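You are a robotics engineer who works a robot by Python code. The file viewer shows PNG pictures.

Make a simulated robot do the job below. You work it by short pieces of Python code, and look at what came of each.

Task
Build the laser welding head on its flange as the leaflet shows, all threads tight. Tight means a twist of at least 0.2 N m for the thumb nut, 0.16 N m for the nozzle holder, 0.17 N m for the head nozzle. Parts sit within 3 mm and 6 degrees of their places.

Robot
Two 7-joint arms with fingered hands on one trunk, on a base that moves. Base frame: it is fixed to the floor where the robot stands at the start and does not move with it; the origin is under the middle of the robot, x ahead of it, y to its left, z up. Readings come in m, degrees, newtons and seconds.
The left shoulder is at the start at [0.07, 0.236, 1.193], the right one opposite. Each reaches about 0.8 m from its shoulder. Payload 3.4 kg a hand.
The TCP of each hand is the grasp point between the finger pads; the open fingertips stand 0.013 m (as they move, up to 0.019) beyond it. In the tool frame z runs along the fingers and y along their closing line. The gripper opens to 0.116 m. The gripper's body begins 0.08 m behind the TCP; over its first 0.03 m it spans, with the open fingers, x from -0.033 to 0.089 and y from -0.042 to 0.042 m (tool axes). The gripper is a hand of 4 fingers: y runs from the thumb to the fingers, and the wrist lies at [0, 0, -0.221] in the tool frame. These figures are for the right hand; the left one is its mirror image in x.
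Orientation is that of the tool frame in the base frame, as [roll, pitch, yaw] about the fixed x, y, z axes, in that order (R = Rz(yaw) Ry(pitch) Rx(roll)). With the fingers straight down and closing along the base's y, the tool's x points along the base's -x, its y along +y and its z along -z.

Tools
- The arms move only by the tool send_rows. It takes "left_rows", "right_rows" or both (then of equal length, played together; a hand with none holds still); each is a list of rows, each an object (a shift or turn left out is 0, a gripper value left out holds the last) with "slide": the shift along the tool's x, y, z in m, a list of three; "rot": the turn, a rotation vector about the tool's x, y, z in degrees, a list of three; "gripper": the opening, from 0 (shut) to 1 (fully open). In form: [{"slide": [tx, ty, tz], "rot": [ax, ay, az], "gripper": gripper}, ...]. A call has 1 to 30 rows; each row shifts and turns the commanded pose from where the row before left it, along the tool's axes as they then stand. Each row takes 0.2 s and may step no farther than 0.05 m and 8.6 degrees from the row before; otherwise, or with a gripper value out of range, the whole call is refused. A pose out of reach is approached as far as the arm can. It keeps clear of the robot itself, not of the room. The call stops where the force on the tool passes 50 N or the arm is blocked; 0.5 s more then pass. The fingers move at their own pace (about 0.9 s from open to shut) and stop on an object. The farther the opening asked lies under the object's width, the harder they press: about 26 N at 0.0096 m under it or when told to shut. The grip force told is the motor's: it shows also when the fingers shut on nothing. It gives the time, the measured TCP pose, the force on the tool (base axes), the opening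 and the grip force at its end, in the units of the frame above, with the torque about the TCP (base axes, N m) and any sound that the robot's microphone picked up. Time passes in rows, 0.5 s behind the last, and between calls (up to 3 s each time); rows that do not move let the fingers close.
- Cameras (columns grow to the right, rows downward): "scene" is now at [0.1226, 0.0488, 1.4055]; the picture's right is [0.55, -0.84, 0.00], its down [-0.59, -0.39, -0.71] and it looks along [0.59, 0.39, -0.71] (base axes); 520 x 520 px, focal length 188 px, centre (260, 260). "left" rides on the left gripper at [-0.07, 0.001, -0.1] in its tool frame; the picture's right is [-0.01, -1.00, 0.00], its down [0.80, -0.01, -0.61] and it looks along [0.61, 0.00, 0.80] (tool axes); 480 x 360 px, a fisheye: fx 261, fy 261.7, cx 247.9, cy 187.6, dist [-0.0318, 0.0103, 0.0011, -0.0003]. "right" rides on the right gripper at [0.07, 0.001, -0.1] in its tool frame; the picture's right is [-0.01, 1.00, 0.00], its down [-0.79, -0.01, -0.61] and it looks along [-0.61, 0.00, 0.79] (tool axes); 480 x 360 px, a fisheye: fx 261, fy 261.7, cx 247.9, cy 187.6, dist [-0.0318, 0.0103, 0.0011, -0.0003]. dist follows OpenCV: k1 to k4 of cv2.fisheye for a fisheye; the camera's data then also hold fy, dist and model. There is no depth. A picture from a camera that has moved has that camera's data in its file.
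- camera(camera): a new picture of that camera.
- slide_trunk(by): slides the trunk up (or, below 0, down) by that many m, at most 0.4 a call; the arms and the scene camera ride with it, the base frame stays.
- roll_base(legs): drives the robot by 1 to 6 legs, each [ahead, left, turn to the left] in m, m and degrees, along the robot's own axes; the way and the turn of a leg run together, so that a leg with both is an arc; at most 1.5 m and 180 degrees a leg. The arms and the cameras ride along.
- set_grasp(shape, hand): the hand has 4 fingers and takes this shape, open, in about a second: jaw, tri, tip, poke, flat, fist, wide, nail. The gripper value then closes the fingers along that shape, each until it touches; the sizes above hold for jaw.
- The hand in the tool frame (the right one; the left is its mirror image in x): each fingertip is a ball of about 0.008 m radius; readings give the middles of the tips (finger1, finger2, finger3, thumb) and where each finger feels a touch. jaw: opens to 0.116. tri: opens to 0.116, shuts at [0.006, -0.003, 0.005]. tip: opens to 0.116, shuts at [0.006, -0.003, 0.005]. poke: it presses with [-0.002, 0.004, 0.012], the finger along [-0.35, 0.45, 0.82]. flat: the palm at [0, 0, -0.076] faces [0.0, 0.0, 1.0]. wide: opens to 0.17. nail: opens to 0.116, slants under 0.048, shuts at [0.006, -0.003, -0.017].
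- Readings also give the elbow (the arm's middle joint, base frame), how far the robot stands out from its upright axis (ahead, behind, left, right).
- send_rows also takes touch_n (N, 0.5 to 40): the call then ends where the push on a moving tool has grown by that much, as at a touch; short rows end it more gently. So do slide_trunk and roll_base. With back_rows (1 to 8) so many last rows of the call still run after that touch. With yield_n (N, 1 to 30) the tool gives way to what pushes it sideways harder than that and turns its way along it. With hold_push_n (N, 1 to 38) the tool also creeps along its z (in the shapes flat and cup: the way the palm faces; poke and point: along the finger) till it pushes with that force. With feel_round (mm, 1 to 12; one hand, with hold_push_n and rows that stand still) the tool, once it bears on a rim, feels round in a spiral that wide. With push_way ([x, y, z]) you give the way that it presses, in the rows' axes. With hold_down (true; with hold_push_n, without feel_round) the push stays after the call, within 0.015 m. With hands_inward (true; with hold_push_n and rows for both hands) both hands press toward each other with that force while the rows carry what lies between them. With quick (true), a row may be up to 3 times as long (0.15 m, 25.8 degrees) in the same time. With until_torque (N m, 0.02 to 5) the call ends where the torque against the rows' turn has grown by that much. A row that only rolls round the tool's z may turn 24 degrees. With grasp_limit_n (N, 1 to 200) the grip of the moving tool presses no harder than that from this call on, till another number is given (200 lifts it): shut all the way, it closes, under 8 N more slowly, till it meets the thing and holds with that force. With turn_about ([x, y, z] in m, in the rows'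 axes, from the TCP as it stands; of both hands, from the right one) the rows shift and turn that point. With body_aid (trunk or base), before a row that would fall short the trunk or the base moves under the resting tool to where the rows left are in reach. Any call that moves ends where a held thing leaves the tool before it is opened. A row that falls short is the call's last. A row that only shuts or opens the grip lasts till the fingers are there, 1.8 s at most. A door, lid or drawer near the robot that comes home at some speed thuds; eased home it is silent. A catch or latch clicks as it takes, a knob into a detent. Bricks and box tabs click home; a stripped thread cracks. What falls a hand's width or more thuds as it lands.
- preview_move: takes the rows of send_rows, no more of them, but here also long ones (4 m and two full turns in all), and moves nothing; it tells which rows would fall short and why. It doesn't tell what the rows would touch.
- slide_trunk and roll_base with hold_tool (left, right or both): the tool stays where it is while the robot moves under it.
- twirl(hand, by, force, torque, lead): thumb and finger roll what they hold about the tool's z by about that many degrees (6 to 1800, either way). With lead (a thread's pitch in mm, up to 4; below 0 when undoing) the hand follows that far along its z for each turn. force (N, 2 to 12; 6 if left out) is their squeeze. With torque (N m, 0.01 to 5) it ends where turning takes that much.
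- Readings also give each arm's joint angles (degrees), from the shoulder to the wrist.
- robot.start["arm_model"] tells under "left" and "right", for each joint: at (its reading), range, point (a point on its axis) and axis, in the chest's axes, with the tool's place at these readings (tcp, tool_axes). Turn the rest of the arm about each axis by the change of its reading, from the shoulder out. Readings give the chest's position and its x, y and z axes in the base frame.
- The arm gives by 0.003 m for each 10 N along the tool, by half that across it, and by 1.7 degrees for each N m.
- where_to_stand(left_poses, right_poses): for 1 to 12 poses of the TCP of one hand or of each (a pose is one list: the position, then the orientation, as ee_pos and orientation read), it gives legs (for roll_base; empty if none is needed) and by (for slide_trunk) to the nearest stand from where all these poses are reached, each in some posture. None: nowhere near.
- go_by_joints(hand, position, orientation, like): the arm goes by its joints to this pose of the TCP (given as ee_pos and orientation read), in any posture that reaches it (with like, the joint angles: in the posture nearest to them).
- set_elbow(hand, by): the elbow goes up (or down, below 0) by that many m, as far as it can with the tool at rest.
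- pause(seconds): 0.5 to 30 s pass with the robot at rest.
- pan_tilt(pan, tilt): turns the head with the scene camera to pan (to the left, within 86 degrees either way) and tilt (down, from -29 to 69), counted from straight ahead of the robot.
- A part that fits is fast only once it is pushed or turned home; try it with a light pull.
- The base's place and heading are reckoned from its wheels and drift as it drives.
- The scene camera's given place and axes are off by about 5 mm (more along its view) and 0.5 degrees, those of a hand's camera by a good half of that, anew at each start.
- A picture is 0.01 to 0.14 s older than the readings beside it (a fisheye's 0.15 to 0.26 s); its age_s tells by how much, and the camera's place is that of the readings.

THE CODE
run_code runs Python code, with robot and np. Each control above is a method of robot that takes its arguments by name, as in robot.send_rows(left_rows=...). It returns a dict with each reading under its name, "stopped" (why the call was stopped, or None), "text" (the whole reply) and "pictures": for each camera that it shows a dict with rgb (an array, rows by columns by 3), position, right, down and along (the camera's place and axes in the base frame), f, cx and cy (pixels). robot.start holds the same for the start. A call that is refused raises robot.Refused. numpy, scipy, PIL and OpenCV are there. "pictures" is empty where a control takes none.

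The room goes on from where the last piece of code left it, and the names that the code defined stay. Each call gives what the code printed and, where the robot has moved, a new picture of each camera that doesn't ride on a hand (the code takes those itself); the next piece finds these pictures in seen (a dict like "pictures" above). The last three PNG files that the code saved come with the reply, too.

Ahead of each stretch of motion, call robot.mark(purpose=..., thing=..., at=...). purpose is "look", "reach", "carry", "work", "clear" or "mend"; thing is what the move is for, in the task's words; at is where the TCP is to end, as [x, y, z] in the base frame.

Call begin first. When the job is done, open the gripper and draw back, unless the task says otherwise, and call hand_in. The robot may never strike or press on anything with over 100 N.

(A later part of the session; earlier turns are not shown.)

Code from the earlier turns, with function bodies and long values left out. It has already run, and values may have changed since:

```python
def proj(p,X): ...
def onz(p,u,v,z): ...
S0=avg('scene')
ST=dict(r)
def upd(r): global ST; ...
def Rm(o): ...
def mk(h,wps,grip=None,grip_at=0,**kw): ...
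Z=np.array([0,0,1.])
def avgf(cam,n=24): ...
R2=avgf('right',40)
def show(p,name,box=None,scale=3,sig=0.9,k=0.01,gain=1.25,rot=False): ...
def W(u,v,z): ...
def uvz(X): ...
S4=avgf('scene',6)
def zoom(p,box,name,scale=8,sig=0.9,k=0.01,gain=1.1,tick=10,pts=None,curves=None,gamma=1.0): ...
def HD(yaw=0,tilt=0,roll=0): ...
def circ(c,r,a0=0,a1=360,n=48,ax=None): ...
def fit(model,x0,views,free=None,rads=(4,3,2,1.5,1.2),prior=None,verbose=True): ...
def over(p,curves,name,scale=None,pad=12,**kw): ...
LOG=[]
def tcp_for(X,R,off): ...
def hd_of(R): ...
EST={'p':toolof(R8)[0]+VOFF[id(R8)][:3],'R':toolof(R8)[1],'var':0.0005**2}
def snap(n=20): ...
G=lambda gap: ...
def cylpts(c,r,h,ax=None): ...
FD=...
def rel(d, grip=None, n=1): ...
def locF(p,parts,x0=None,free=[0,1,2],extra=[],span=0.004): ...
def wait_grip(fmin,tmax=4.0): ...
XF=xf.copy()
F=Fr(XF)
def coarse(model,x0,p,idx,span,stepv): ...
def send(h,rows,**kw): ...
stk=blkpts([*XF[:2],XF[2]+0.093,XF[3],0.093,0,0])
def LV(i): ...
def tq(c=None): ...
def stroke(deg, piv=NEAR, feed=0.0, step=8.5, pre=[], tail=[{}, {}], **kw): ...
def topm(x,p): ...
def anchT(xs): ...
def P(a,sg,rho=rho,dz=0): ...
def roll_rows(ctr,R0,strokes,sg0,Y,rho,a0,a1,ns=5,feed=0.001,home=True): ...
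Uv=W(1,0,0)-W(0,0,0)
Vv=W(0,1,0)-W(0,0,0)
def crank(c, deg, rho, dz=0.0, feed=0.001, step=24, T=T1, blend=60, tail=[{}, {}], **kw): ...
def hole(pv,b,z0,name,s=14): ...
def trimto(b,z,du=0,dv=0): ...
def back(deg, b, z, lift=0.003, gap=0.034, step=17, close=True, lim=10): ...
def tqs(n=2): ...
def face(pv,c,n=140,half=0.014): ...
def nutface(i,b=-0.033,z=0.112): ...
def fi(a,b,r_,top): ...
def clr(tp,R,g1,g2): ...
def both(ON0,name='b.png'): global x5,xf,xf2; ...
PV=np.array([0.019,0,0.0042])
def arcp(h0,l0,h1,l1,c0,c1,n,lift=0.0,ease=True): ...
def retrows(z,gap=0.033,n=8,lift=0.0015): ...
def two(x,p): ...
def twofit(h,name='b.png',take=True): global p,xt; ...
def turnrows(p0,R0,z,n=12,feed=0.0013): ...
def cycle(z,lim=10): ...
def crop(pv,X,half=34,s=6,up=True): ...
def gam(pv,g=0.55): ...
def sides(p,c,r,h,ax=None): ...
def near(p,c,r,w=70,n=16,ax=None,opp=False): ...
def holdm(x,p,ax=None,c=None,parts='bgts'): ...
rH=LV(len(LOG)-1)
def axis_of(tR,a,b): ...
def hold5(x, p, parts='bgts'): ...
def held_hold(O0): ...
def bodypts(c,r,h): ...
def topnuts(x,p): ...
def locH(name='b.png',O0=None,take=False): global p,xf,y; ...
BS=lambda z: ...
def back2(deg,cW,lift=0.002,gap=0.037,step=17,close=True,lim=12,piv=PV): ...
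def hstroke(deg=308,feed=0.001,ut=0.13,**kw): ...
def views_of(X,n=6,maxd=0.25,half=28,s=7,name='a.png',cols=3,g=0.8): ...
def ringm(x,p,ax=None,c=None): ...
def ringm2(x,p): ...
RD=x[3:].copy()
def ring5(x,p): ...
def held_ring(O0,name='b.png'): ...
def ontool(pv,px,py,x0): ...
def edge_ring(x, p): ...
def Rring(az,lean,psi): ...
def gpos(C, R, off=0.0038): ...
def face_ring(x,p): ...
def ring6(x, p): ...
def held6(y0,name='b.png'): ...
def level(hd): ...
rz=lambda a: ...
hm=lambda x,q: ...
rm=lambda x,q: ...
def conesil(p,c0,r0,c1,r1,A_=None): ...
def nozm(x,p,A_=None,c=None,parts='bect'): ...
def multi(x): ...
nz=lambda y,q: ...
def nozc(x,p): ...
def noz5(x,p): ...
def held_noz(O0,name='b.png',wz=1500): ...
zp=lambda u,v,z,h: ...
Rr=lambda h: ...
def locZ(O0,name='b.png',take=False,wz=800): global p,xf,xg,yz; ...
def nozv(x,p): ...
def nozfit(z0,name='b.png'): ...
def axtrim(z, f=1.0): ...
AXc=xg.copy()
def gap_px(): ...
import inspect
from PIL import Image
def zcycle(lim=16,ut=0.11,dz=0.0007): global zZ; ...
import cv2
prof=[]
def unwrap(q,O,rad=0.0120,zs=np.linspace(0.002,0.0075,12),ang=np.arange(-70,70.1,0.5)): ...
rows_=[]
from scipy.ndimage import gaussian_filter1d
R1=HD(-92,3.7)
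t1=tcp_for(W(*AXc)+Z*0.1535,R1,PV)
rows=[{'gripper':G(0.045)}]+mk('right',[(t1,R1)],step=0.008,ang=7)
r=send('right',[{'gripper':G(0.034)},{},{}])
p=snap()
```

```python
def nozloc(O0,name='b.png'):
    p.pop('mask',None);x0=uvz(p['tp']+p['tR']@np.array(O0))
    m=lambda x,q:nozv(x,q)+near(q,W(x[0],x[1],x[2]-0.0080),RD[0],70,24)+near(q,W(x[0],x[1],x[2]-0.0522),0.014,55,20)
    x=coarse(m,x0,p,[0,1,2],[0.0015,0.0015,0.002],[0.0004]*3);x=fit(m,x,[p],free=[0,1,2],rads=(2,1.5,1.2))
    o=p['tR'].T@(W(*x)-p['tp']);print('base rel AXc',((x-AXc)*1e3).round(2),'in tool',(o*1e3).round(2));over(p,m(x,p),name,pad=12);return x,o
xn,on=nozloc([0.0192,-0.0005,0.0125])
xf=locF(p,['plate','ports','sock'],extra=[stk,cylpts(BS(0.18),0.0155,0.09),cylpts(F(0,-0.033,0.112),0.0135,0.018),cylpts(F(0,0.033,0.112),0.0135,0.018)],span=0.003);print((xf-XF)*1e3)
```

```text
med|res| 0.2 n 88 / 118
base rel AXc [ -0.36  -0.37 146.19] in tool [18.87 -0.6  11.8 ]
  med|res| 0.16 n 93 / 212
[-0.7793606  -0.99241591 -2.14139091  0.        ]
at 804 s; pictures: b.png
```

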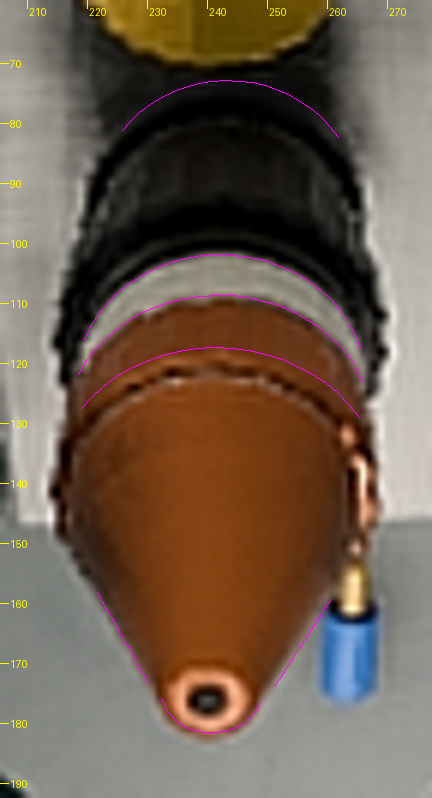

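```python
robot.mark(purpose='work',thing='head nozzle',at=(EST['p']-Z*0.002).tolist())
d=EST['R']@np.array([-0.0003,-0.0005,0])-Z*0.0018
r=send('right',rel(d)+[{},{'gripper':0.0},{},{}],grasp_limit_n=26)
wait_grip(23,2)
p=snap();xn,on=nozloc([0.0190,0,0.0108]);yz=held_noz(np.array([0.019,0,0.011]),'c.png',wz=300)
show(p,'a.png',(170,80,310,210),7)
```

```text
t=806.0 stop=None F=[0.1, -0.2, -0.7] T=[0.0, -0.04, -0.02] gap=0.0133 gf=22.8 J=[51.5, 10.3, -17.7, 64.4, 20.0, -115.6, 63.7] elb=[0.53 0.32 1.18]
   n 5 tcp [0.6727 0.5576 1.0487] inn [1.5 1.  1. ] hd [-92.07   3.98  -0.1 ] tips [[19.1, 18.6, 4.2], [-18.8, 5.9, 4.9], [-19.1, -7.3, 4.1], [18.8, -19.4, 5.6]]
   left_mean force : [0.04, 0.1, -0.03]
   right_mean force : [-0.34, -0.04, -0.02]
   right_touch : [[0.0195, 0.0123, 0.0038], None, None, [0.0179, -0.0127, 0.0054]]
  grip 25.8 gap 0.0137 t 0.5 tips [[18.9, 15.9, 4.2], [-19.1, 3.4, 2.8], [-18.4, -6.6, 3.7], [18.0, -16.3, 3.6]] touch [[0.0184, 0.012, 0.0042], None, None, [0.0179, -0.0119, 0.0038]] F [-1.4, -0.6, -0.5]
  med|res| 0.22 n 89 / 118
base rel AXc [  0.21  -0.55 145.68] in tool [18.73  0.2  10.72]
  med|res| 0.19 n 64 / 74
nozzle base [18.52  0.26 10.9 ] [-0.3  0.4]
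at 806 s; pictures: scene, b.png, c.png, a.png
```

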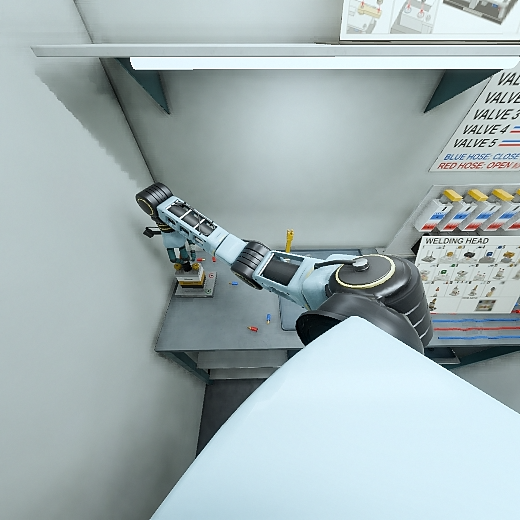

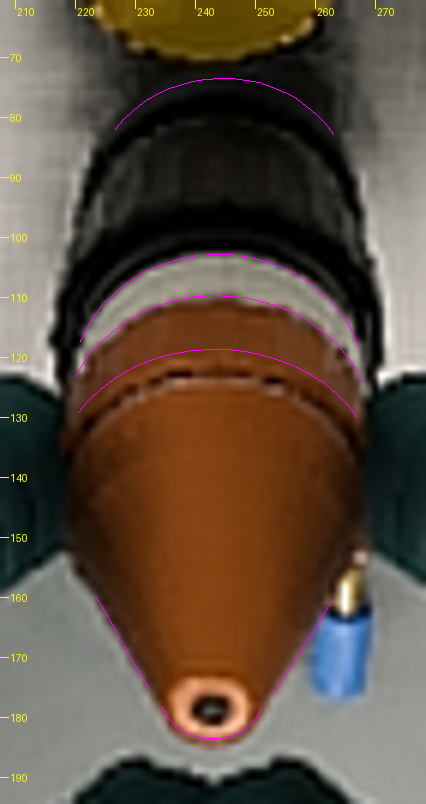

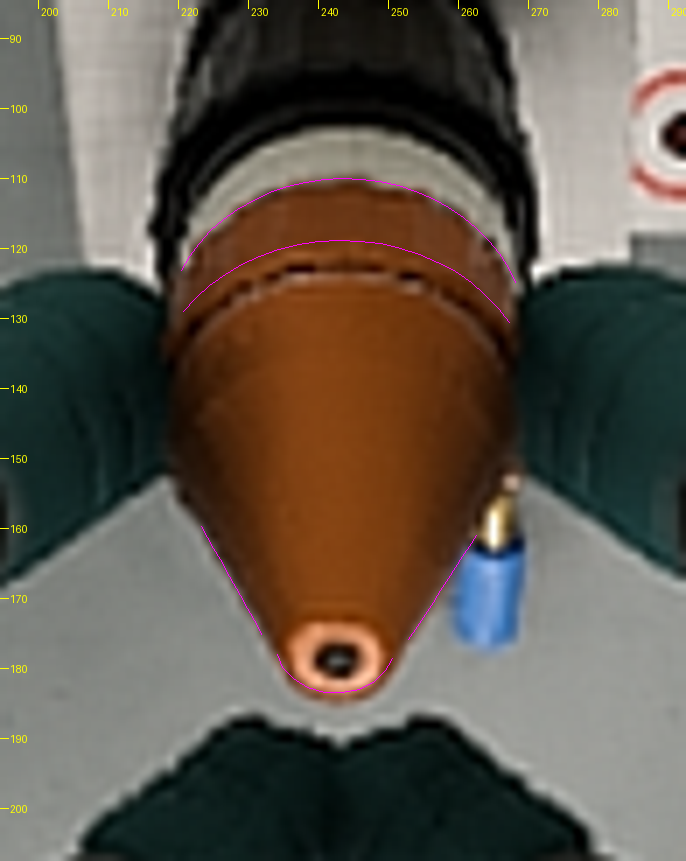

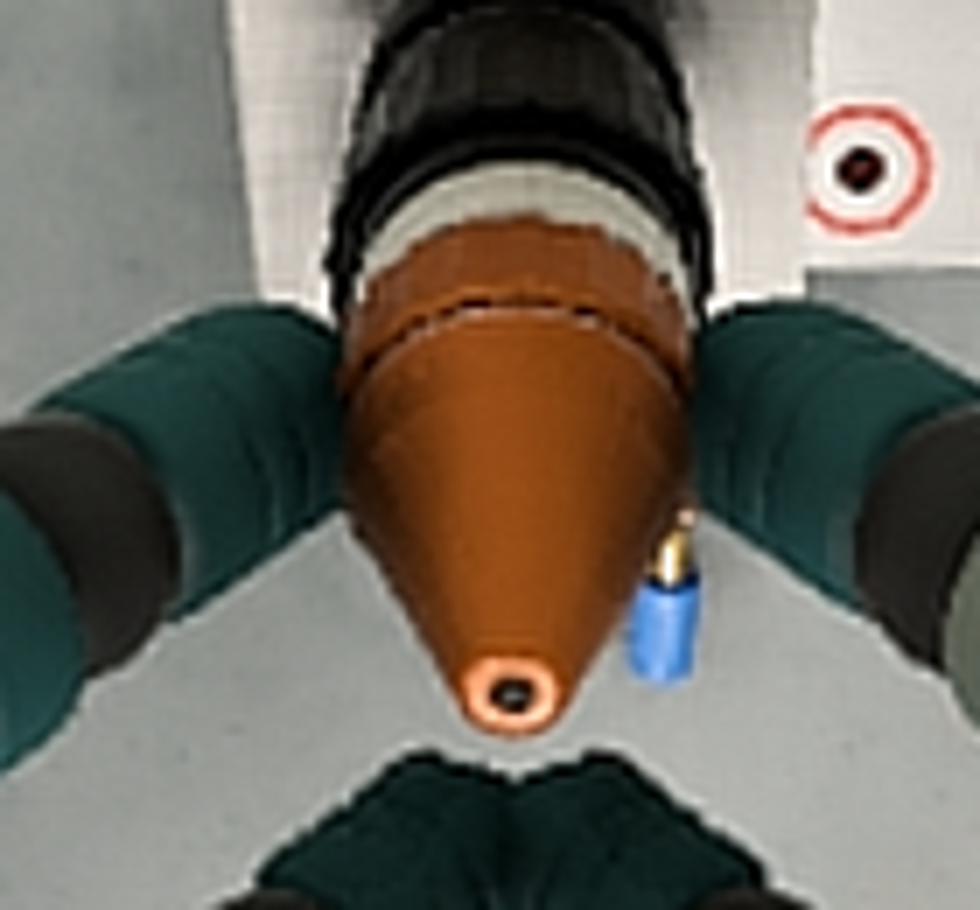

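```python
PVn=np.array([0.0184,0.0,0.004])
hist=[]
for k,dg in enumerate([4,3,3,3]):
    r=stroke(dg,piv=PVn,feed=0.0,step=2.0,tail=[{},{}],until_torque=0.3)
    t=tq(EST['p']+EST['R']@PVn);hist.append(t)
    if r['stopped'] or t>0.21 or (k>0 and t<hist[-2]-0.02): break
print(np.round(hist,3));tqs(2)
p=snap();xn,on=nozloc([0.0187,0,0.0108])
```

```text
t=807.3 turned 3.7 stop=None [] F=[-1.7  0.6  0.2] T=[-0.01, -0.04, 0.1] Tnut=0.068 gf=26.5 J=[51.3, 10.7, -18.2, 64.7, 20.9, -115.5, 67.8] inn=[0.  1.3 0.7]
   tips [[18.9, 15.9, 4.2], [-19.1, 3.4, 2.8], [-18.4, -6.6, 3.7], [18.7, -16.6, 3.9]] touch [[0.0185, 0.0112, 0.0044], None, None, [0.0179, -0.0121, 0.0039]] {}
t=808.2 turned 2.6 stop=None [] F=[-2.1 -0.2 -0. ] T=[-0.03, -0.05, 0.16] Tnut=0.124 gf=25.7 J=[51.2, 11.4, -19.2, 65.0, 22.5, -115.1, 71.6] inn=[1.1 2.3 1. ]
   tips [[18.9, 15.9, 4.2], [-19.1, 3.4, 2.8], [-18.4, -6.6, 3.7], [18.7, -16.6, 3.9]] touch [[0.0182, 0.0117, 0.0032], None, None, [0.0188, -0.0119, 0.0035]] {}
t=809.1 turned 2.4 stop=None [] F=[-0.9  0.3  0.6] T=[-0.02, 0.0, 0.26] Tnut=0.242 gf=26.5 J=[51.2, 11.0, -18.7, 64.9, 21.9, -115.4, 74.1] inn=[-0.3  0.7  1.2]
   tips [[18.9, 15.9, 4.2], [-19.1, 3.4, 2.8], [-18.4, -6.6, 3.7], [18.7, -16.6, 3.9]] touch [[0.0177, 0.0118, 0.0041], None, None, [0.0181, -0.0116, 0.0036]] {}
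[0.068 0.124 0.242]
Tnut [0.242 0.229 0.202] mean 0.224
  med|res| 0.21 n 90 / 118
base rel AXc [  0.19  -0.85 145.46] in tool [18.49  0.26 10.97]
at 810 s; pictures: scene, b.png
```

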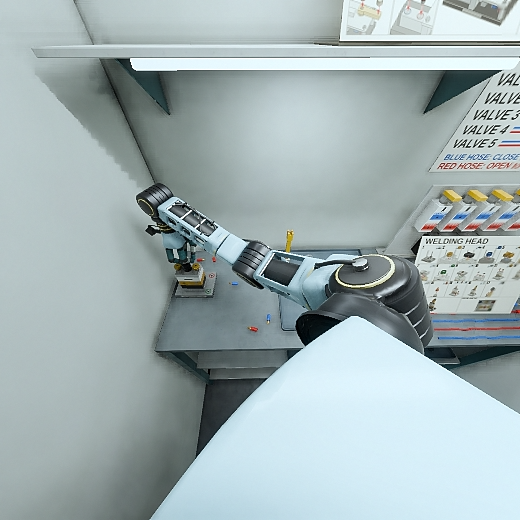

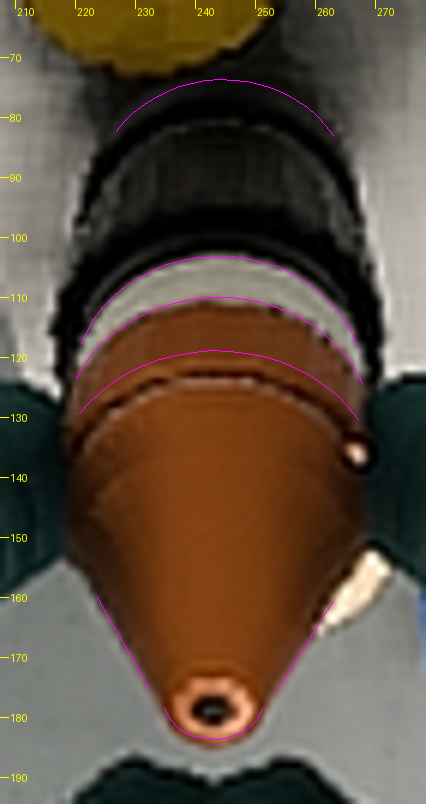

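```python
show(R2,'a.png',None,2.4,gain=1.1)
show(rH,'b.png',None,2.2)
```

```text
at 810 s; pictures: a.png, b.png
```

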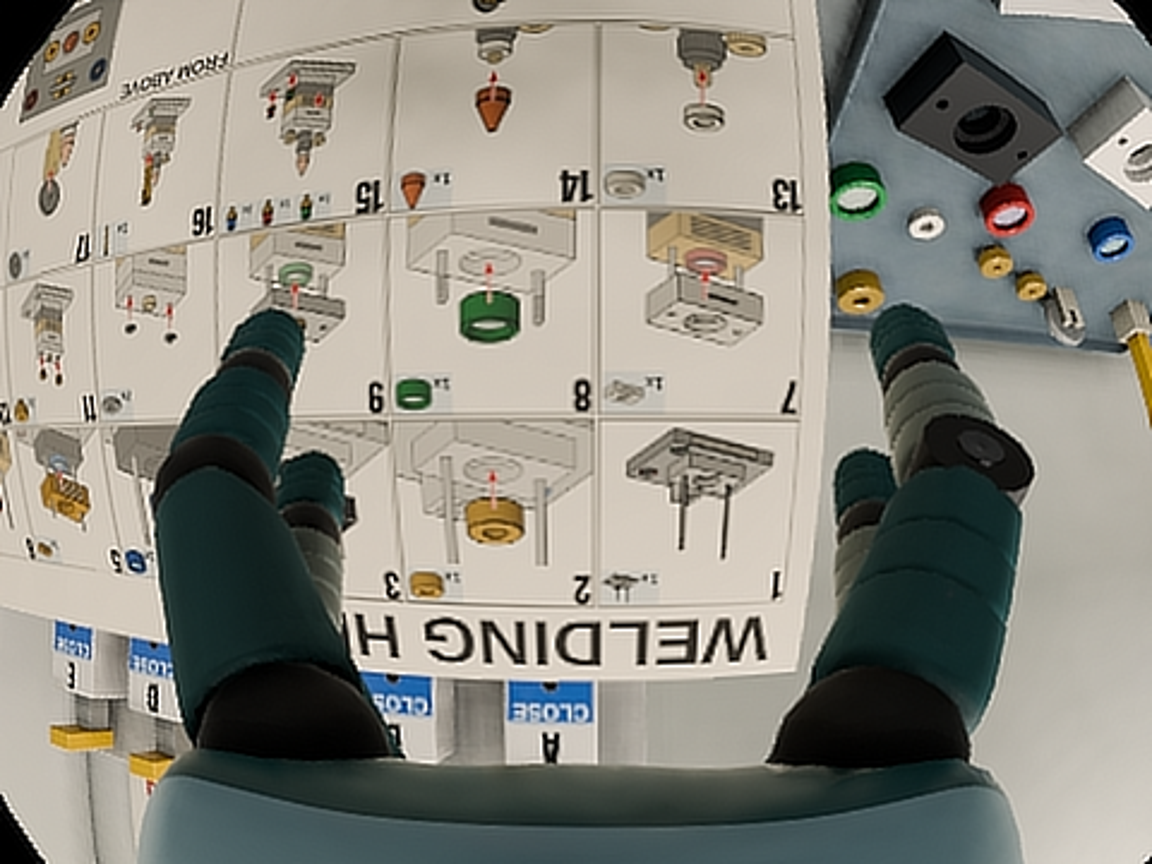

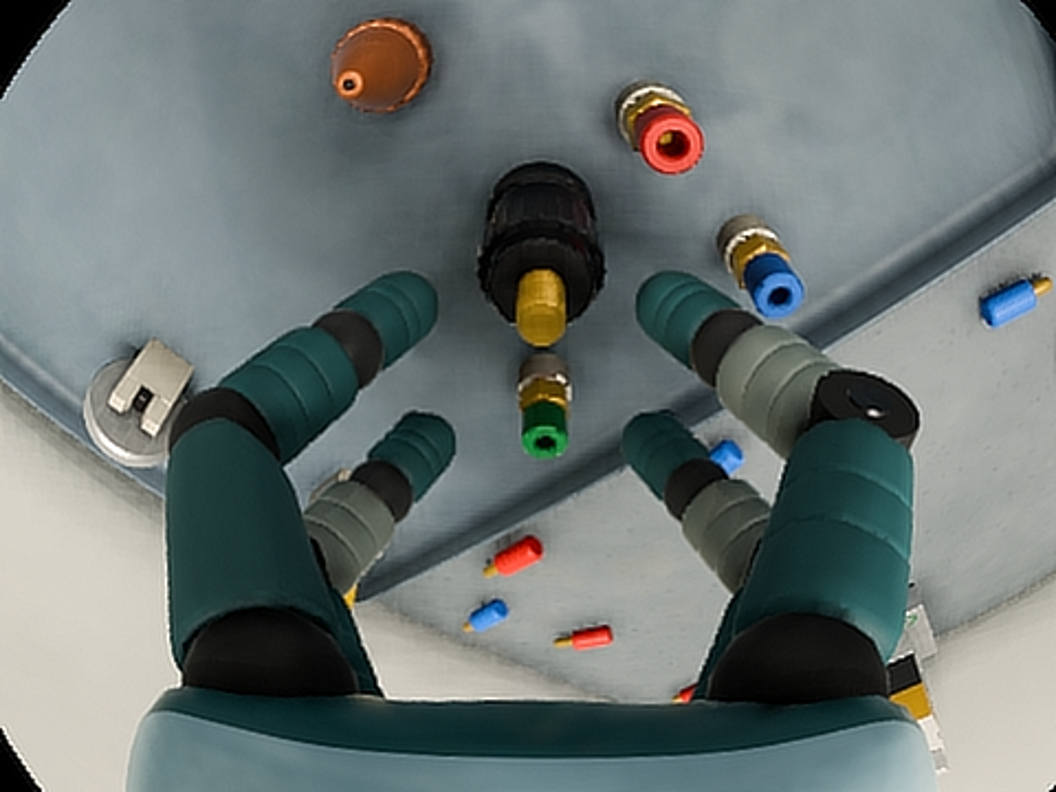

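```python
show(R2,'a.png',(0,0,170,125),6.5,gain=1.1,rot=True)
show(rH,'b.png',(220,25,380,220),5.5)
show(rH,'c.png',(25,140,105,225),9)
print(np.round(uvz(rH['position']),3),hd_of(rH['tR']))
for k in ['S0','L0','S1','S2','S3','s0','s1','r0','r2','R3','S4','R4','r4']:
    o=globals()[k];print(k,np.round(uvz(np.array(o['position'])),3),o['rgb'].shape,np.round(uvz(np.array(o['along'])),2))
```

```text
[0.625 0.095 1.007] (np.float64(49.95673837542882), np.float64(6.047962346117624), np.float64(0.06940762825079723))
S0 [0.131 0.012 1.406] (520, 520, 3) [ 0.68  0.2  -0.71]
L0 [0.478 0.313 1.31 ] (360, 480, 3) [-0.59  0.17 -0.79]
S1 [ 0.124 -0.066  1.42 ] (520, 520, 3) [ 0.66 -0.49 -0.58]
S2 [ 0.124 -0.069  1.42 ] (520, 520, 3) [ 0.66 -0.49 -0.58]
S3 [ 0.124 -0.068  1.422] (520, 520, 3) [ 0.66 -0.49 -0.58]
s0 [0.131 0.012 1.406] (520, 520, 3) [ 0.68  0.2  -0.71]
s1 [ 0.129 -0.07   1.423] (520, 520, 3) [ 0.66 -0.49 -0.57]
r0 [ 0.28  -0.008  1.392] (360, 480, 3) [ 0.58 -0.17 -0.79]
r2 [ 0.472 -0.31   1.104] (360, 480, 3) [ 0.95  0.01 -0.3 ]
R3 [ 0.265 -0.373  1.179] (360, 480, 3) [ 0.61 -0.06 -0.79]
S4 [0.238 0.306 1.398] (520, 520, 3) [ 0.64  0.   -0.77]
R4 [0.571 0.364 1.18 ] (360, 480, 3) [ 0.29  0.54 -0.79]
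r4 [0.569 0.363 1.181] (360, 480, 3) [ 0.29  0.54 -0.79]
at 810 s; pictures: a.png, b.png, c.png
```

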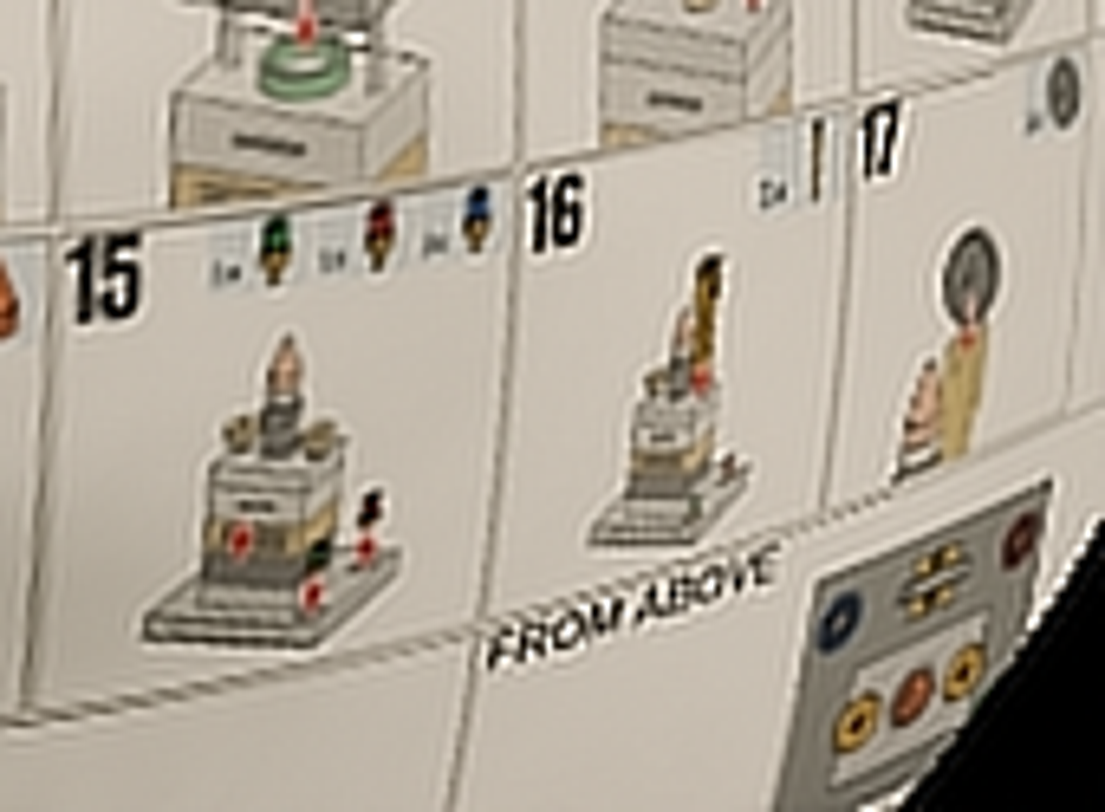

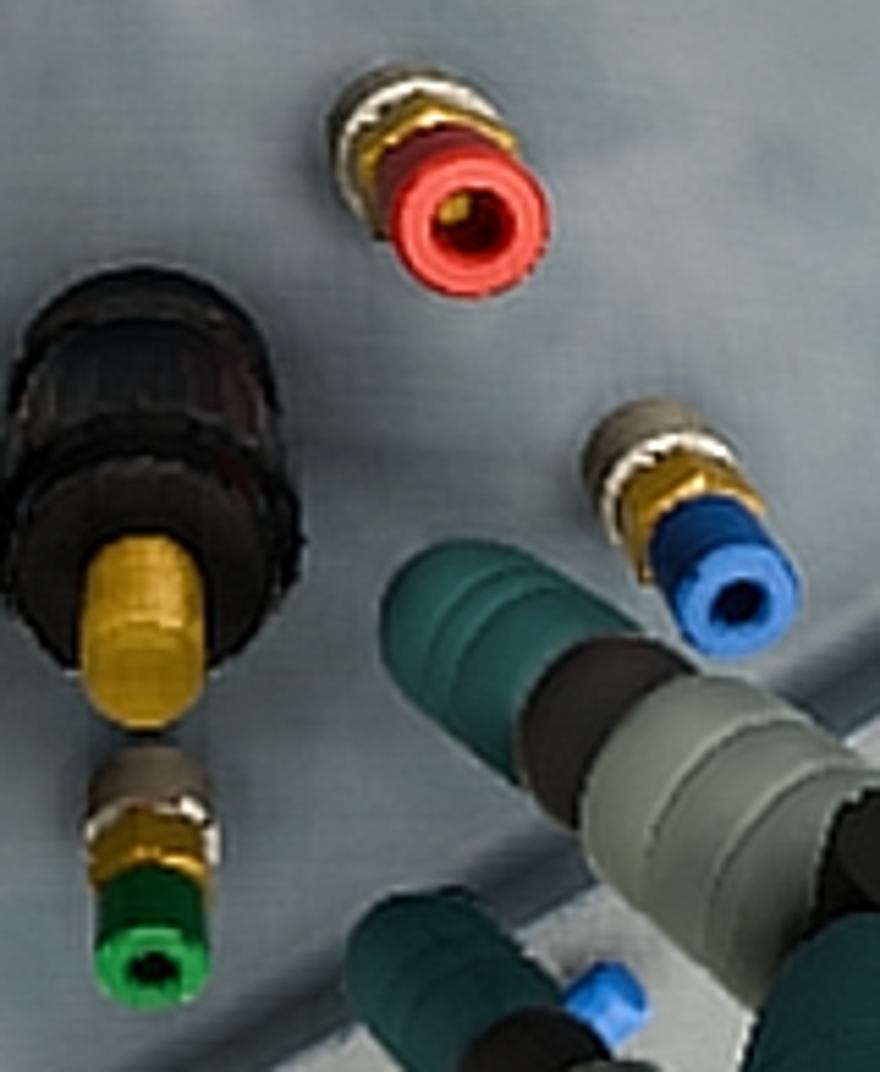

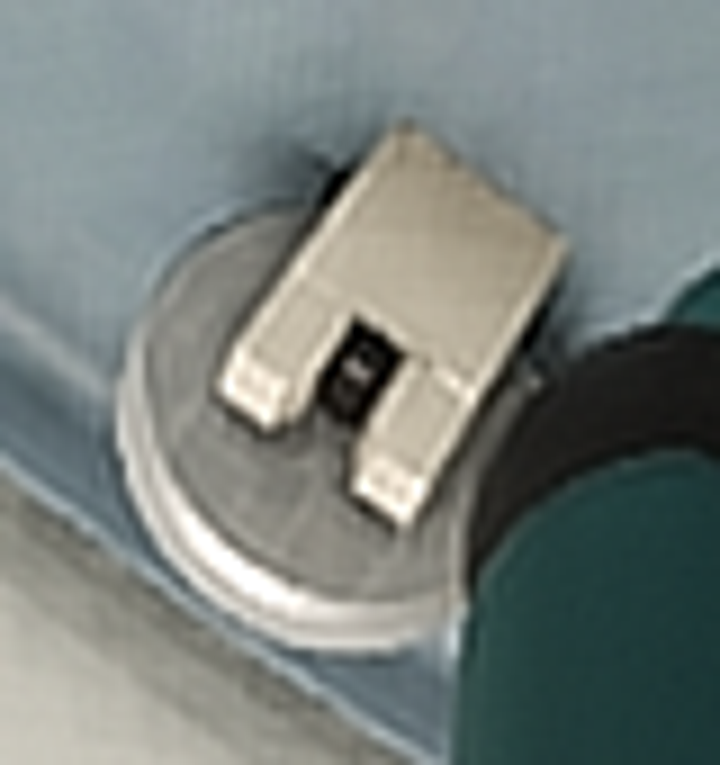

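```python
print(FD)
ids=views_of(W(0.625,0.187,0.872),n=9,maxd=0.2,half=26,s=6,name='a.png')
ids2=views_of(F(0.052,-0.057,-0.02),n=6,maxd=0.2,half=20,s=8,name='b.png')
```

```text
{'pf': np.float64(-0.04515664596038105), 'pb': np.float64(0.07452076603469855), 'pw': np.float64(0.07478489906282576), 'pz': np.float64(-0.019980248973501948), 'bu': np.float64(0.02696943952494236), 'bv': np.float64(0.041992935307904045), 'rod': np.float64(0.033000959320290235), 'rr': np.float64(0.002790070924610903), 'su': np.float64(0.05198662695145332), 'so': np.float64(0.013995503997018686), 'si': np.float64(0.008016516910982952), 'sz': 0.006, 'pr': 0.0184, 'gu': -0.026, 'gv': -0.057, 'ru': 0.052, 'rv': -0.057, 'ring': np.float64(0.011786236343662455)}
[156, 158] [[-0.0, -0.092, 0.135], [-0.0, -0.091, 0.157]]
[25, 38, 36] [[-0.054, -0.014, 0.135], [-0.055, -0.014, 0.163], [-0.054, -0.015, 0.178]]
at 810 s; pictures: a.png, b.png
```

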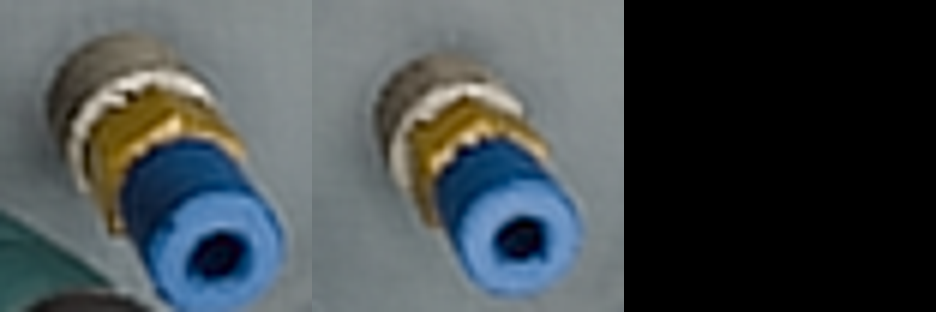

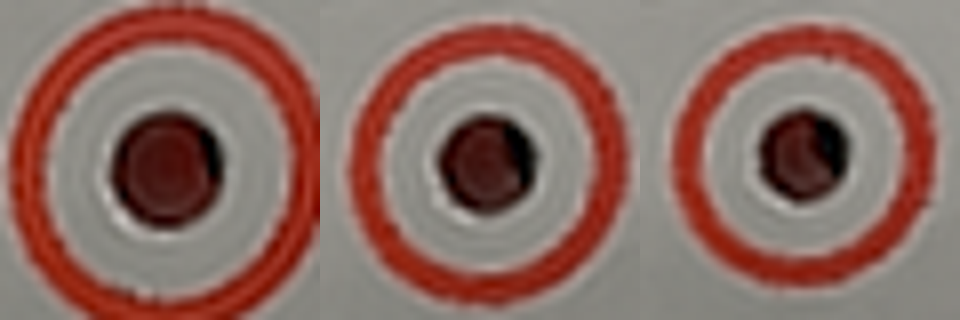

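```python
ZT=0.8553
def fitm(x,p,D=None):
    u,v=x[0],x[1];rc,hc,rb,z1,z2,ri=(x[2:8] if D is None else D)
    c=W(u,v,0)
    return near(p,c+Z*ZT,rc,70,12)+near(p,c+Z*hc,rc,70,12)+near(p,c+Z*z1,rb,60,10)+[circ(c+Z*z2,rb,n=24),circ(c+Z*z2,ri,n=14)]+sides(p,c+Z*(z1+0.001),rb,z2-z1-0.002)
vs=[LV(156),LV(158)]
for q in vs:q.pop('mask',None)
q=vs[0]
show(q,'a.png',(270,25,380,155),8)
for nm,px in (('red top',(305.5,65.5)),('blue top',(353.5,134)),('green top',(247.5,200.5))):
    print(nm,[np.round(uvz(onz(q,*px,z)),4) for z in (0.885,0.888,0.892)])
print(np.round(uvz(q['position']),4),np.round(uvz(rH['position']),4))
```

```text
red top [array([0.6258, 0.14  , 0.885 ]), array([0.6257, 0.1389, 0.888 ]), array([0.6257, 0.1374, 0.892 ])]
blue top [array([0.625 , 0.1907, 0.885 ]), array([0.625 , 0.1883, 0.888 ]), array([0.625 , 0.1851, 0.892 ])]
green top [array([0.7067, 0.1924, 0.885 ]), array([0.7047, 0.19  , 0.888 ]), array([0.702 , 0.1868, 0.892 ])]
[0.6245 0.0947 1.0067] [0.6245 0.0947 1.0067]
at 810 s; pictures: a.png
```

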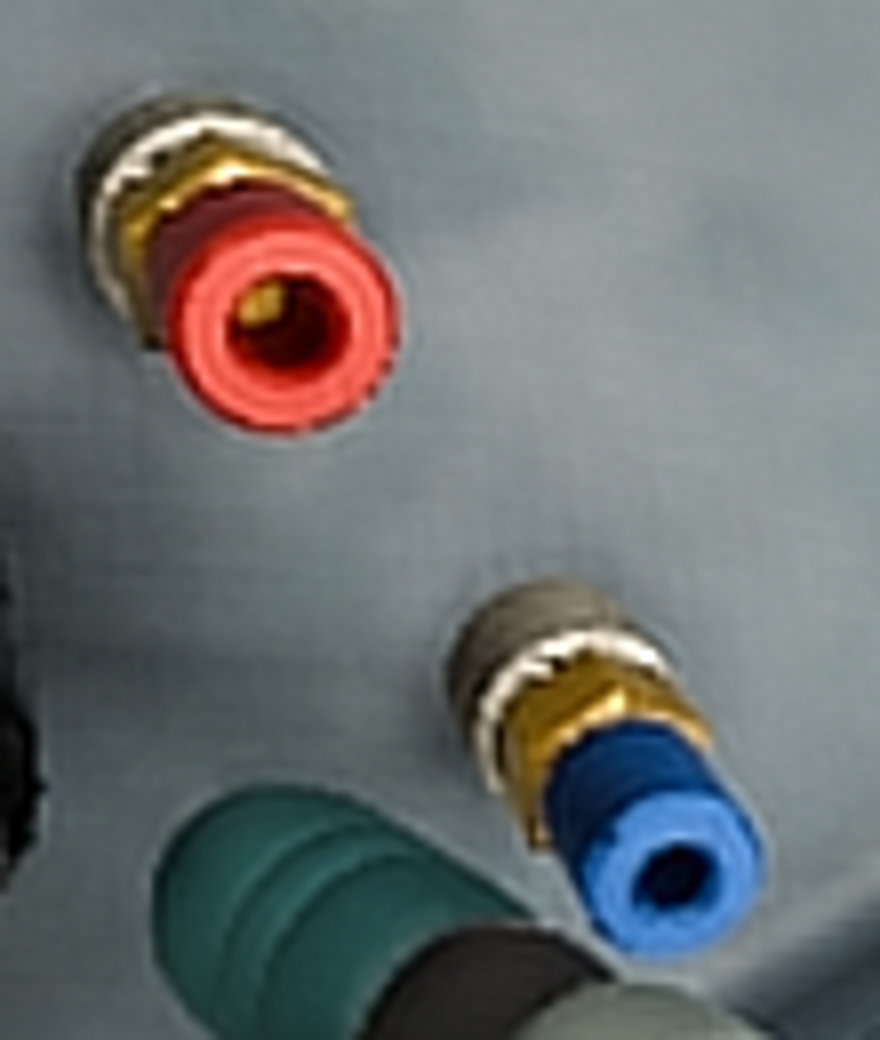

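```python
def all3(x,p):
    o=[]
    for k in range(3): o+=fitm(x[2*k:2*k+2],p,x[6:12])
    return o
x0=np.array([0.6257,0.1389,0.625,0.1883,0.7047,0.190,0.0086,0.865,0.0067,0.875,0.888,0.0034])
q=vs[0]
xa=fit(all3,x0,[q],rads=(3,2,1.5,1.2));print((xa*1e3).round(2))
over(q,all3(xa,q),'a.png',pad=8)
q=vs[1]
xb=fit(all3,xa,[q],free=[0,1,2,3,4,5],rads=(3,2,1.5,1.2));print((xb*1e3).round(2))
over(q,all3(xb,q),'b.png',pad=8)
```

```text
med|res| 0.14 n 216 / 264
[625.93 139.16 625.08 189.14 705.42 190.51   8.99 865.11   6.93 876.07
 887.29   2.93]
  med|res| 0.23 n 181 / 264
[626.73 139.4  625.68 189.44 706.1  190.72   8.99 865.11   6.93 876.07
 887.29   2.93]
at 810 s; pictures: a.png, b.png
```

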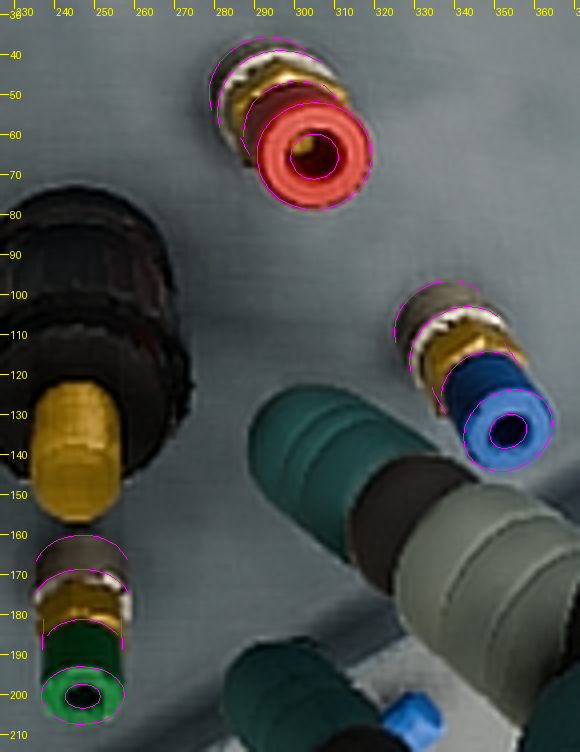

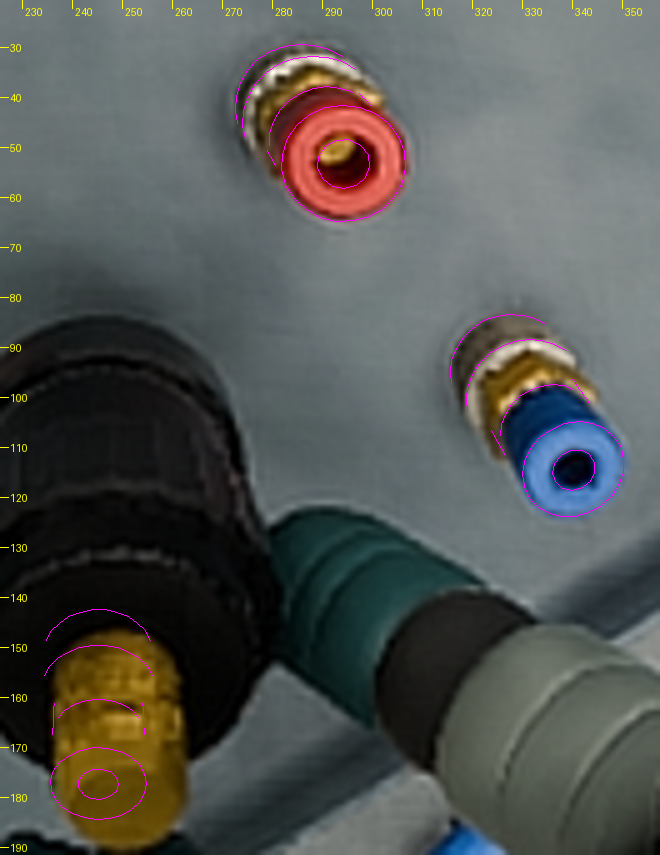

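```python
s=avgf('scene',8)
def line(a,b,n=30): return np.linspace(W(*a),W(*b),n)
cur=[line((0.3,0.670,0),(0.888,0.670,0)),line((0.888,0.670,0.85),(0.888,0.670,1.9)),line((0.43,0.670,0.851),(0.888,0.670,0.851))]
zoom(s,(60,0,300,520),'a.png',3,curves=[proj(s,c) for c in cur],sig=0)
q=LV(206)
zoom(q,(90,0,250,200),'b.png',5,curves=[proj(q,line((0.45,0.670,0.851),(0.888,0.670,0.851)))])
q=LV(len(LOG)-1);show(q,'c.png',None,2)
```

```text
at 810 s; pictures: a.png, b.png, c.png
```

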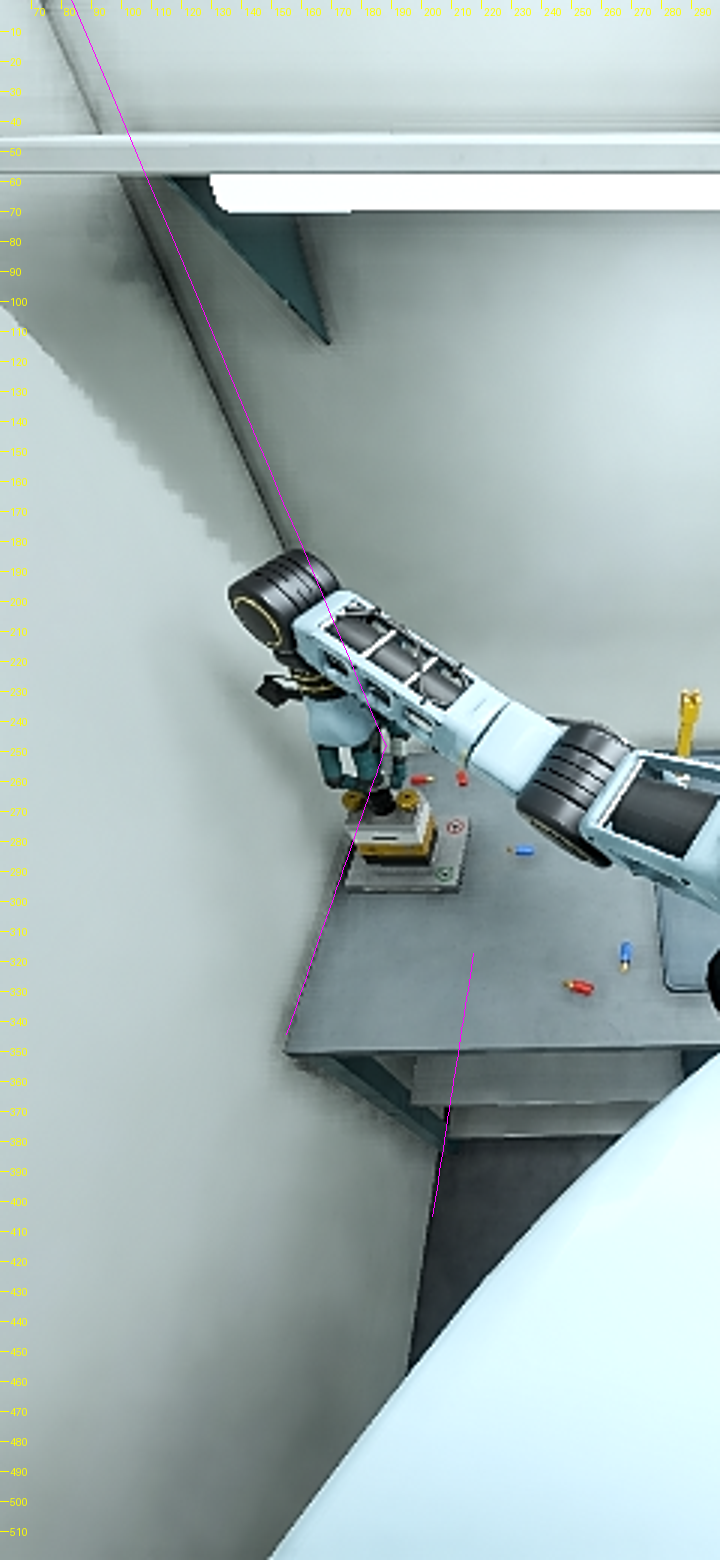

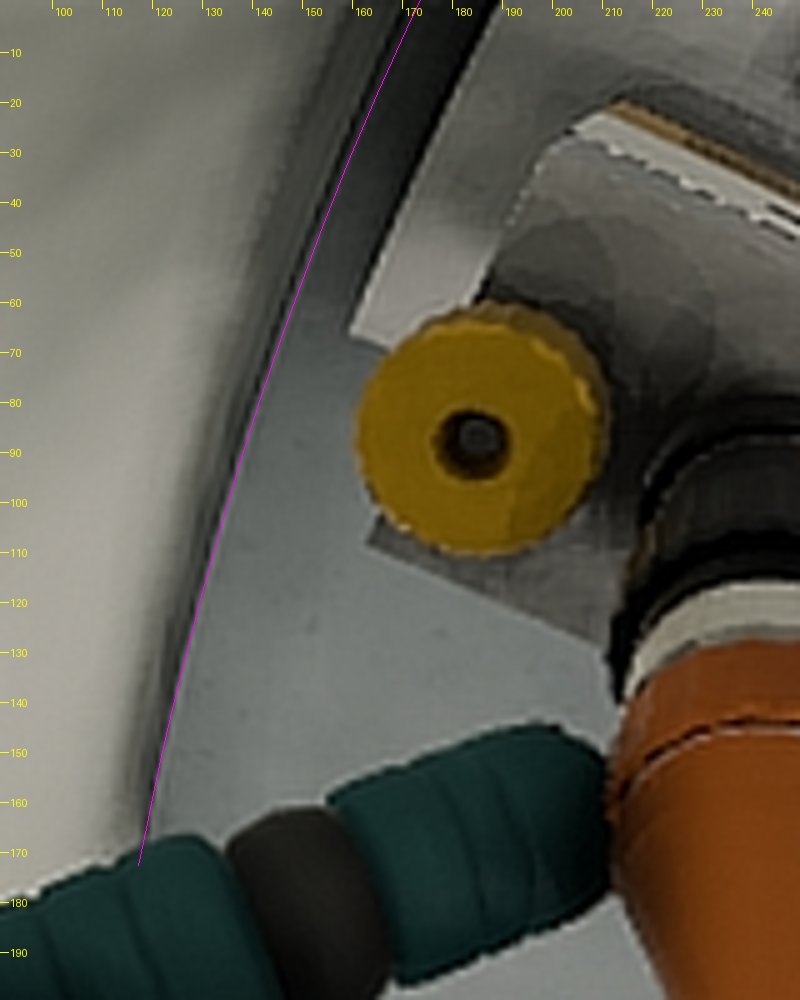

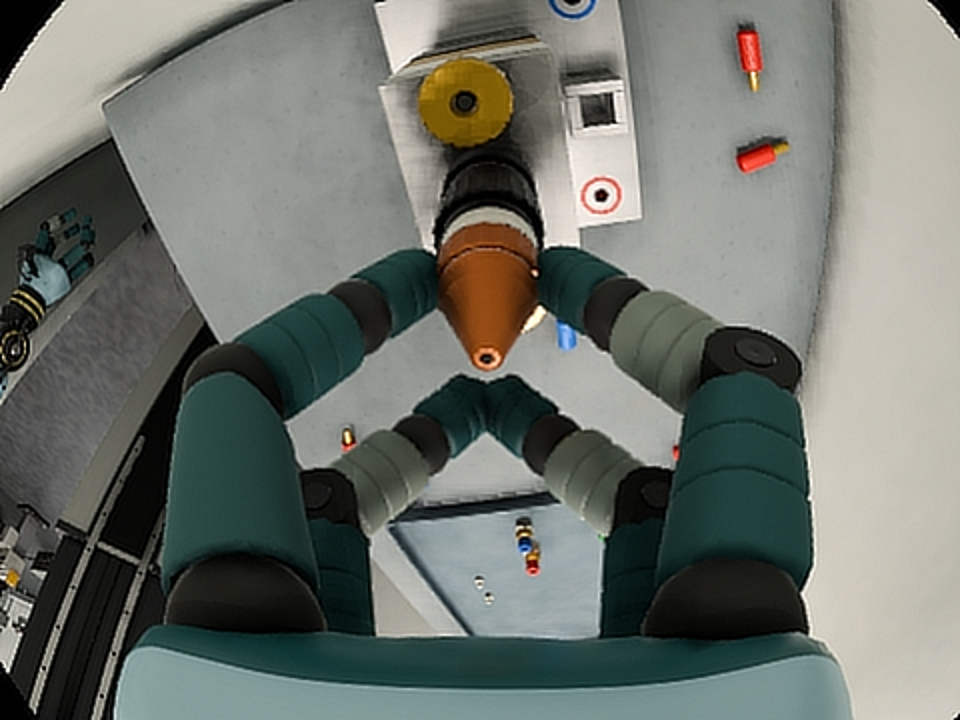

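```python
for k in ['S0','S4','S5','S6','S7','S8','S9','S10']:
    o=globals()[k];print(k,np.round(uvz(np.array(o['position'])),3),np.round(uvz(np.array(o['along'])),2))
print(np.round(uvz(np.array(s['position'])),3))
cl=lambda u,v:line((u,v,0.85),(u,v,1.9))
zoom(S0,(0,0,260,330),'a.png',3,curves=[proj(S0,cl(0.888,0.670)),proj(S0,cl(0.888,0.70))],sig=0)
zoom(S4,(0,0,260,330),'b.png',3,curves=[proj(S4,cl(0.888,0.670)),proj(S4,cl(0.888,0.70))],sig=0)
```

```text
S0 [0.131 0.012 1.406] [ 0.68  0.2  -0.71]
S4 [0.238 0.306 1.398] [ 0.64  0.   -0.77]
S5 [0.238 0.306 1.398] [ 0.64  0.   -0.77]
S6 [0.238 0.304 1.4  ] [ 0.64  0.   -0.77]
S7 [0.238 0.304 1.399] [ 0.64  0.   -0.77]
S8 [0.239 0.304 1.398] [ 0.64  0.   -0.77]
S9 [0.238 0.306 1.399] [ 0.64  0.   -0.77]
S10 [0.238 0.307 1.399] [ 0.64  0.   -0.77]
[0.238 0.308 1.536]
Traceback (most recent call last):
  File "code328", line 5, in <module>
    zoom(S0,(0,0,260,330),'a.png',3,curves=[proj(S0,cl(0.888,0.670)),proj(S0,cl(0.888,0.70))],sig=0)
    ~~~~^^^^^^^^^^^^^^^^^^^^^^^^^^^^^^^^^^^^^^^^^^^^^^^^^^^^^^^^^^^^^^^^^^^^^^^^^^^^^^^^^^^^^^^^^^^^
  File "code18", line 4, in zoom
    d=deconv(p['f32'],sig,k) if sig else p['f32']
                                         ~^^^^^^^
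KeyError: 'f32'
at 810 s; pictures: none, as the robot has not moved
```

```python
for o in (S0,S4):
    if 'f32' not in o:o['f32']=o['rgb'].astype(np.float32)
zoom(S0,(40,0,300,330),'a.png',3,curves=[proj(S0,cl(0.888,0.670)),proj(S0,cl(0.888,0.70))],sig=0)
zoom(S4,(40,0,300,330),'b.png',3,curves=[proj(S4,cl(0.888,0.670)),proj(S4,cl(0.888,0.70))],sig=0)
```

```text
at 810 s; pictures: a.png, b.png
```

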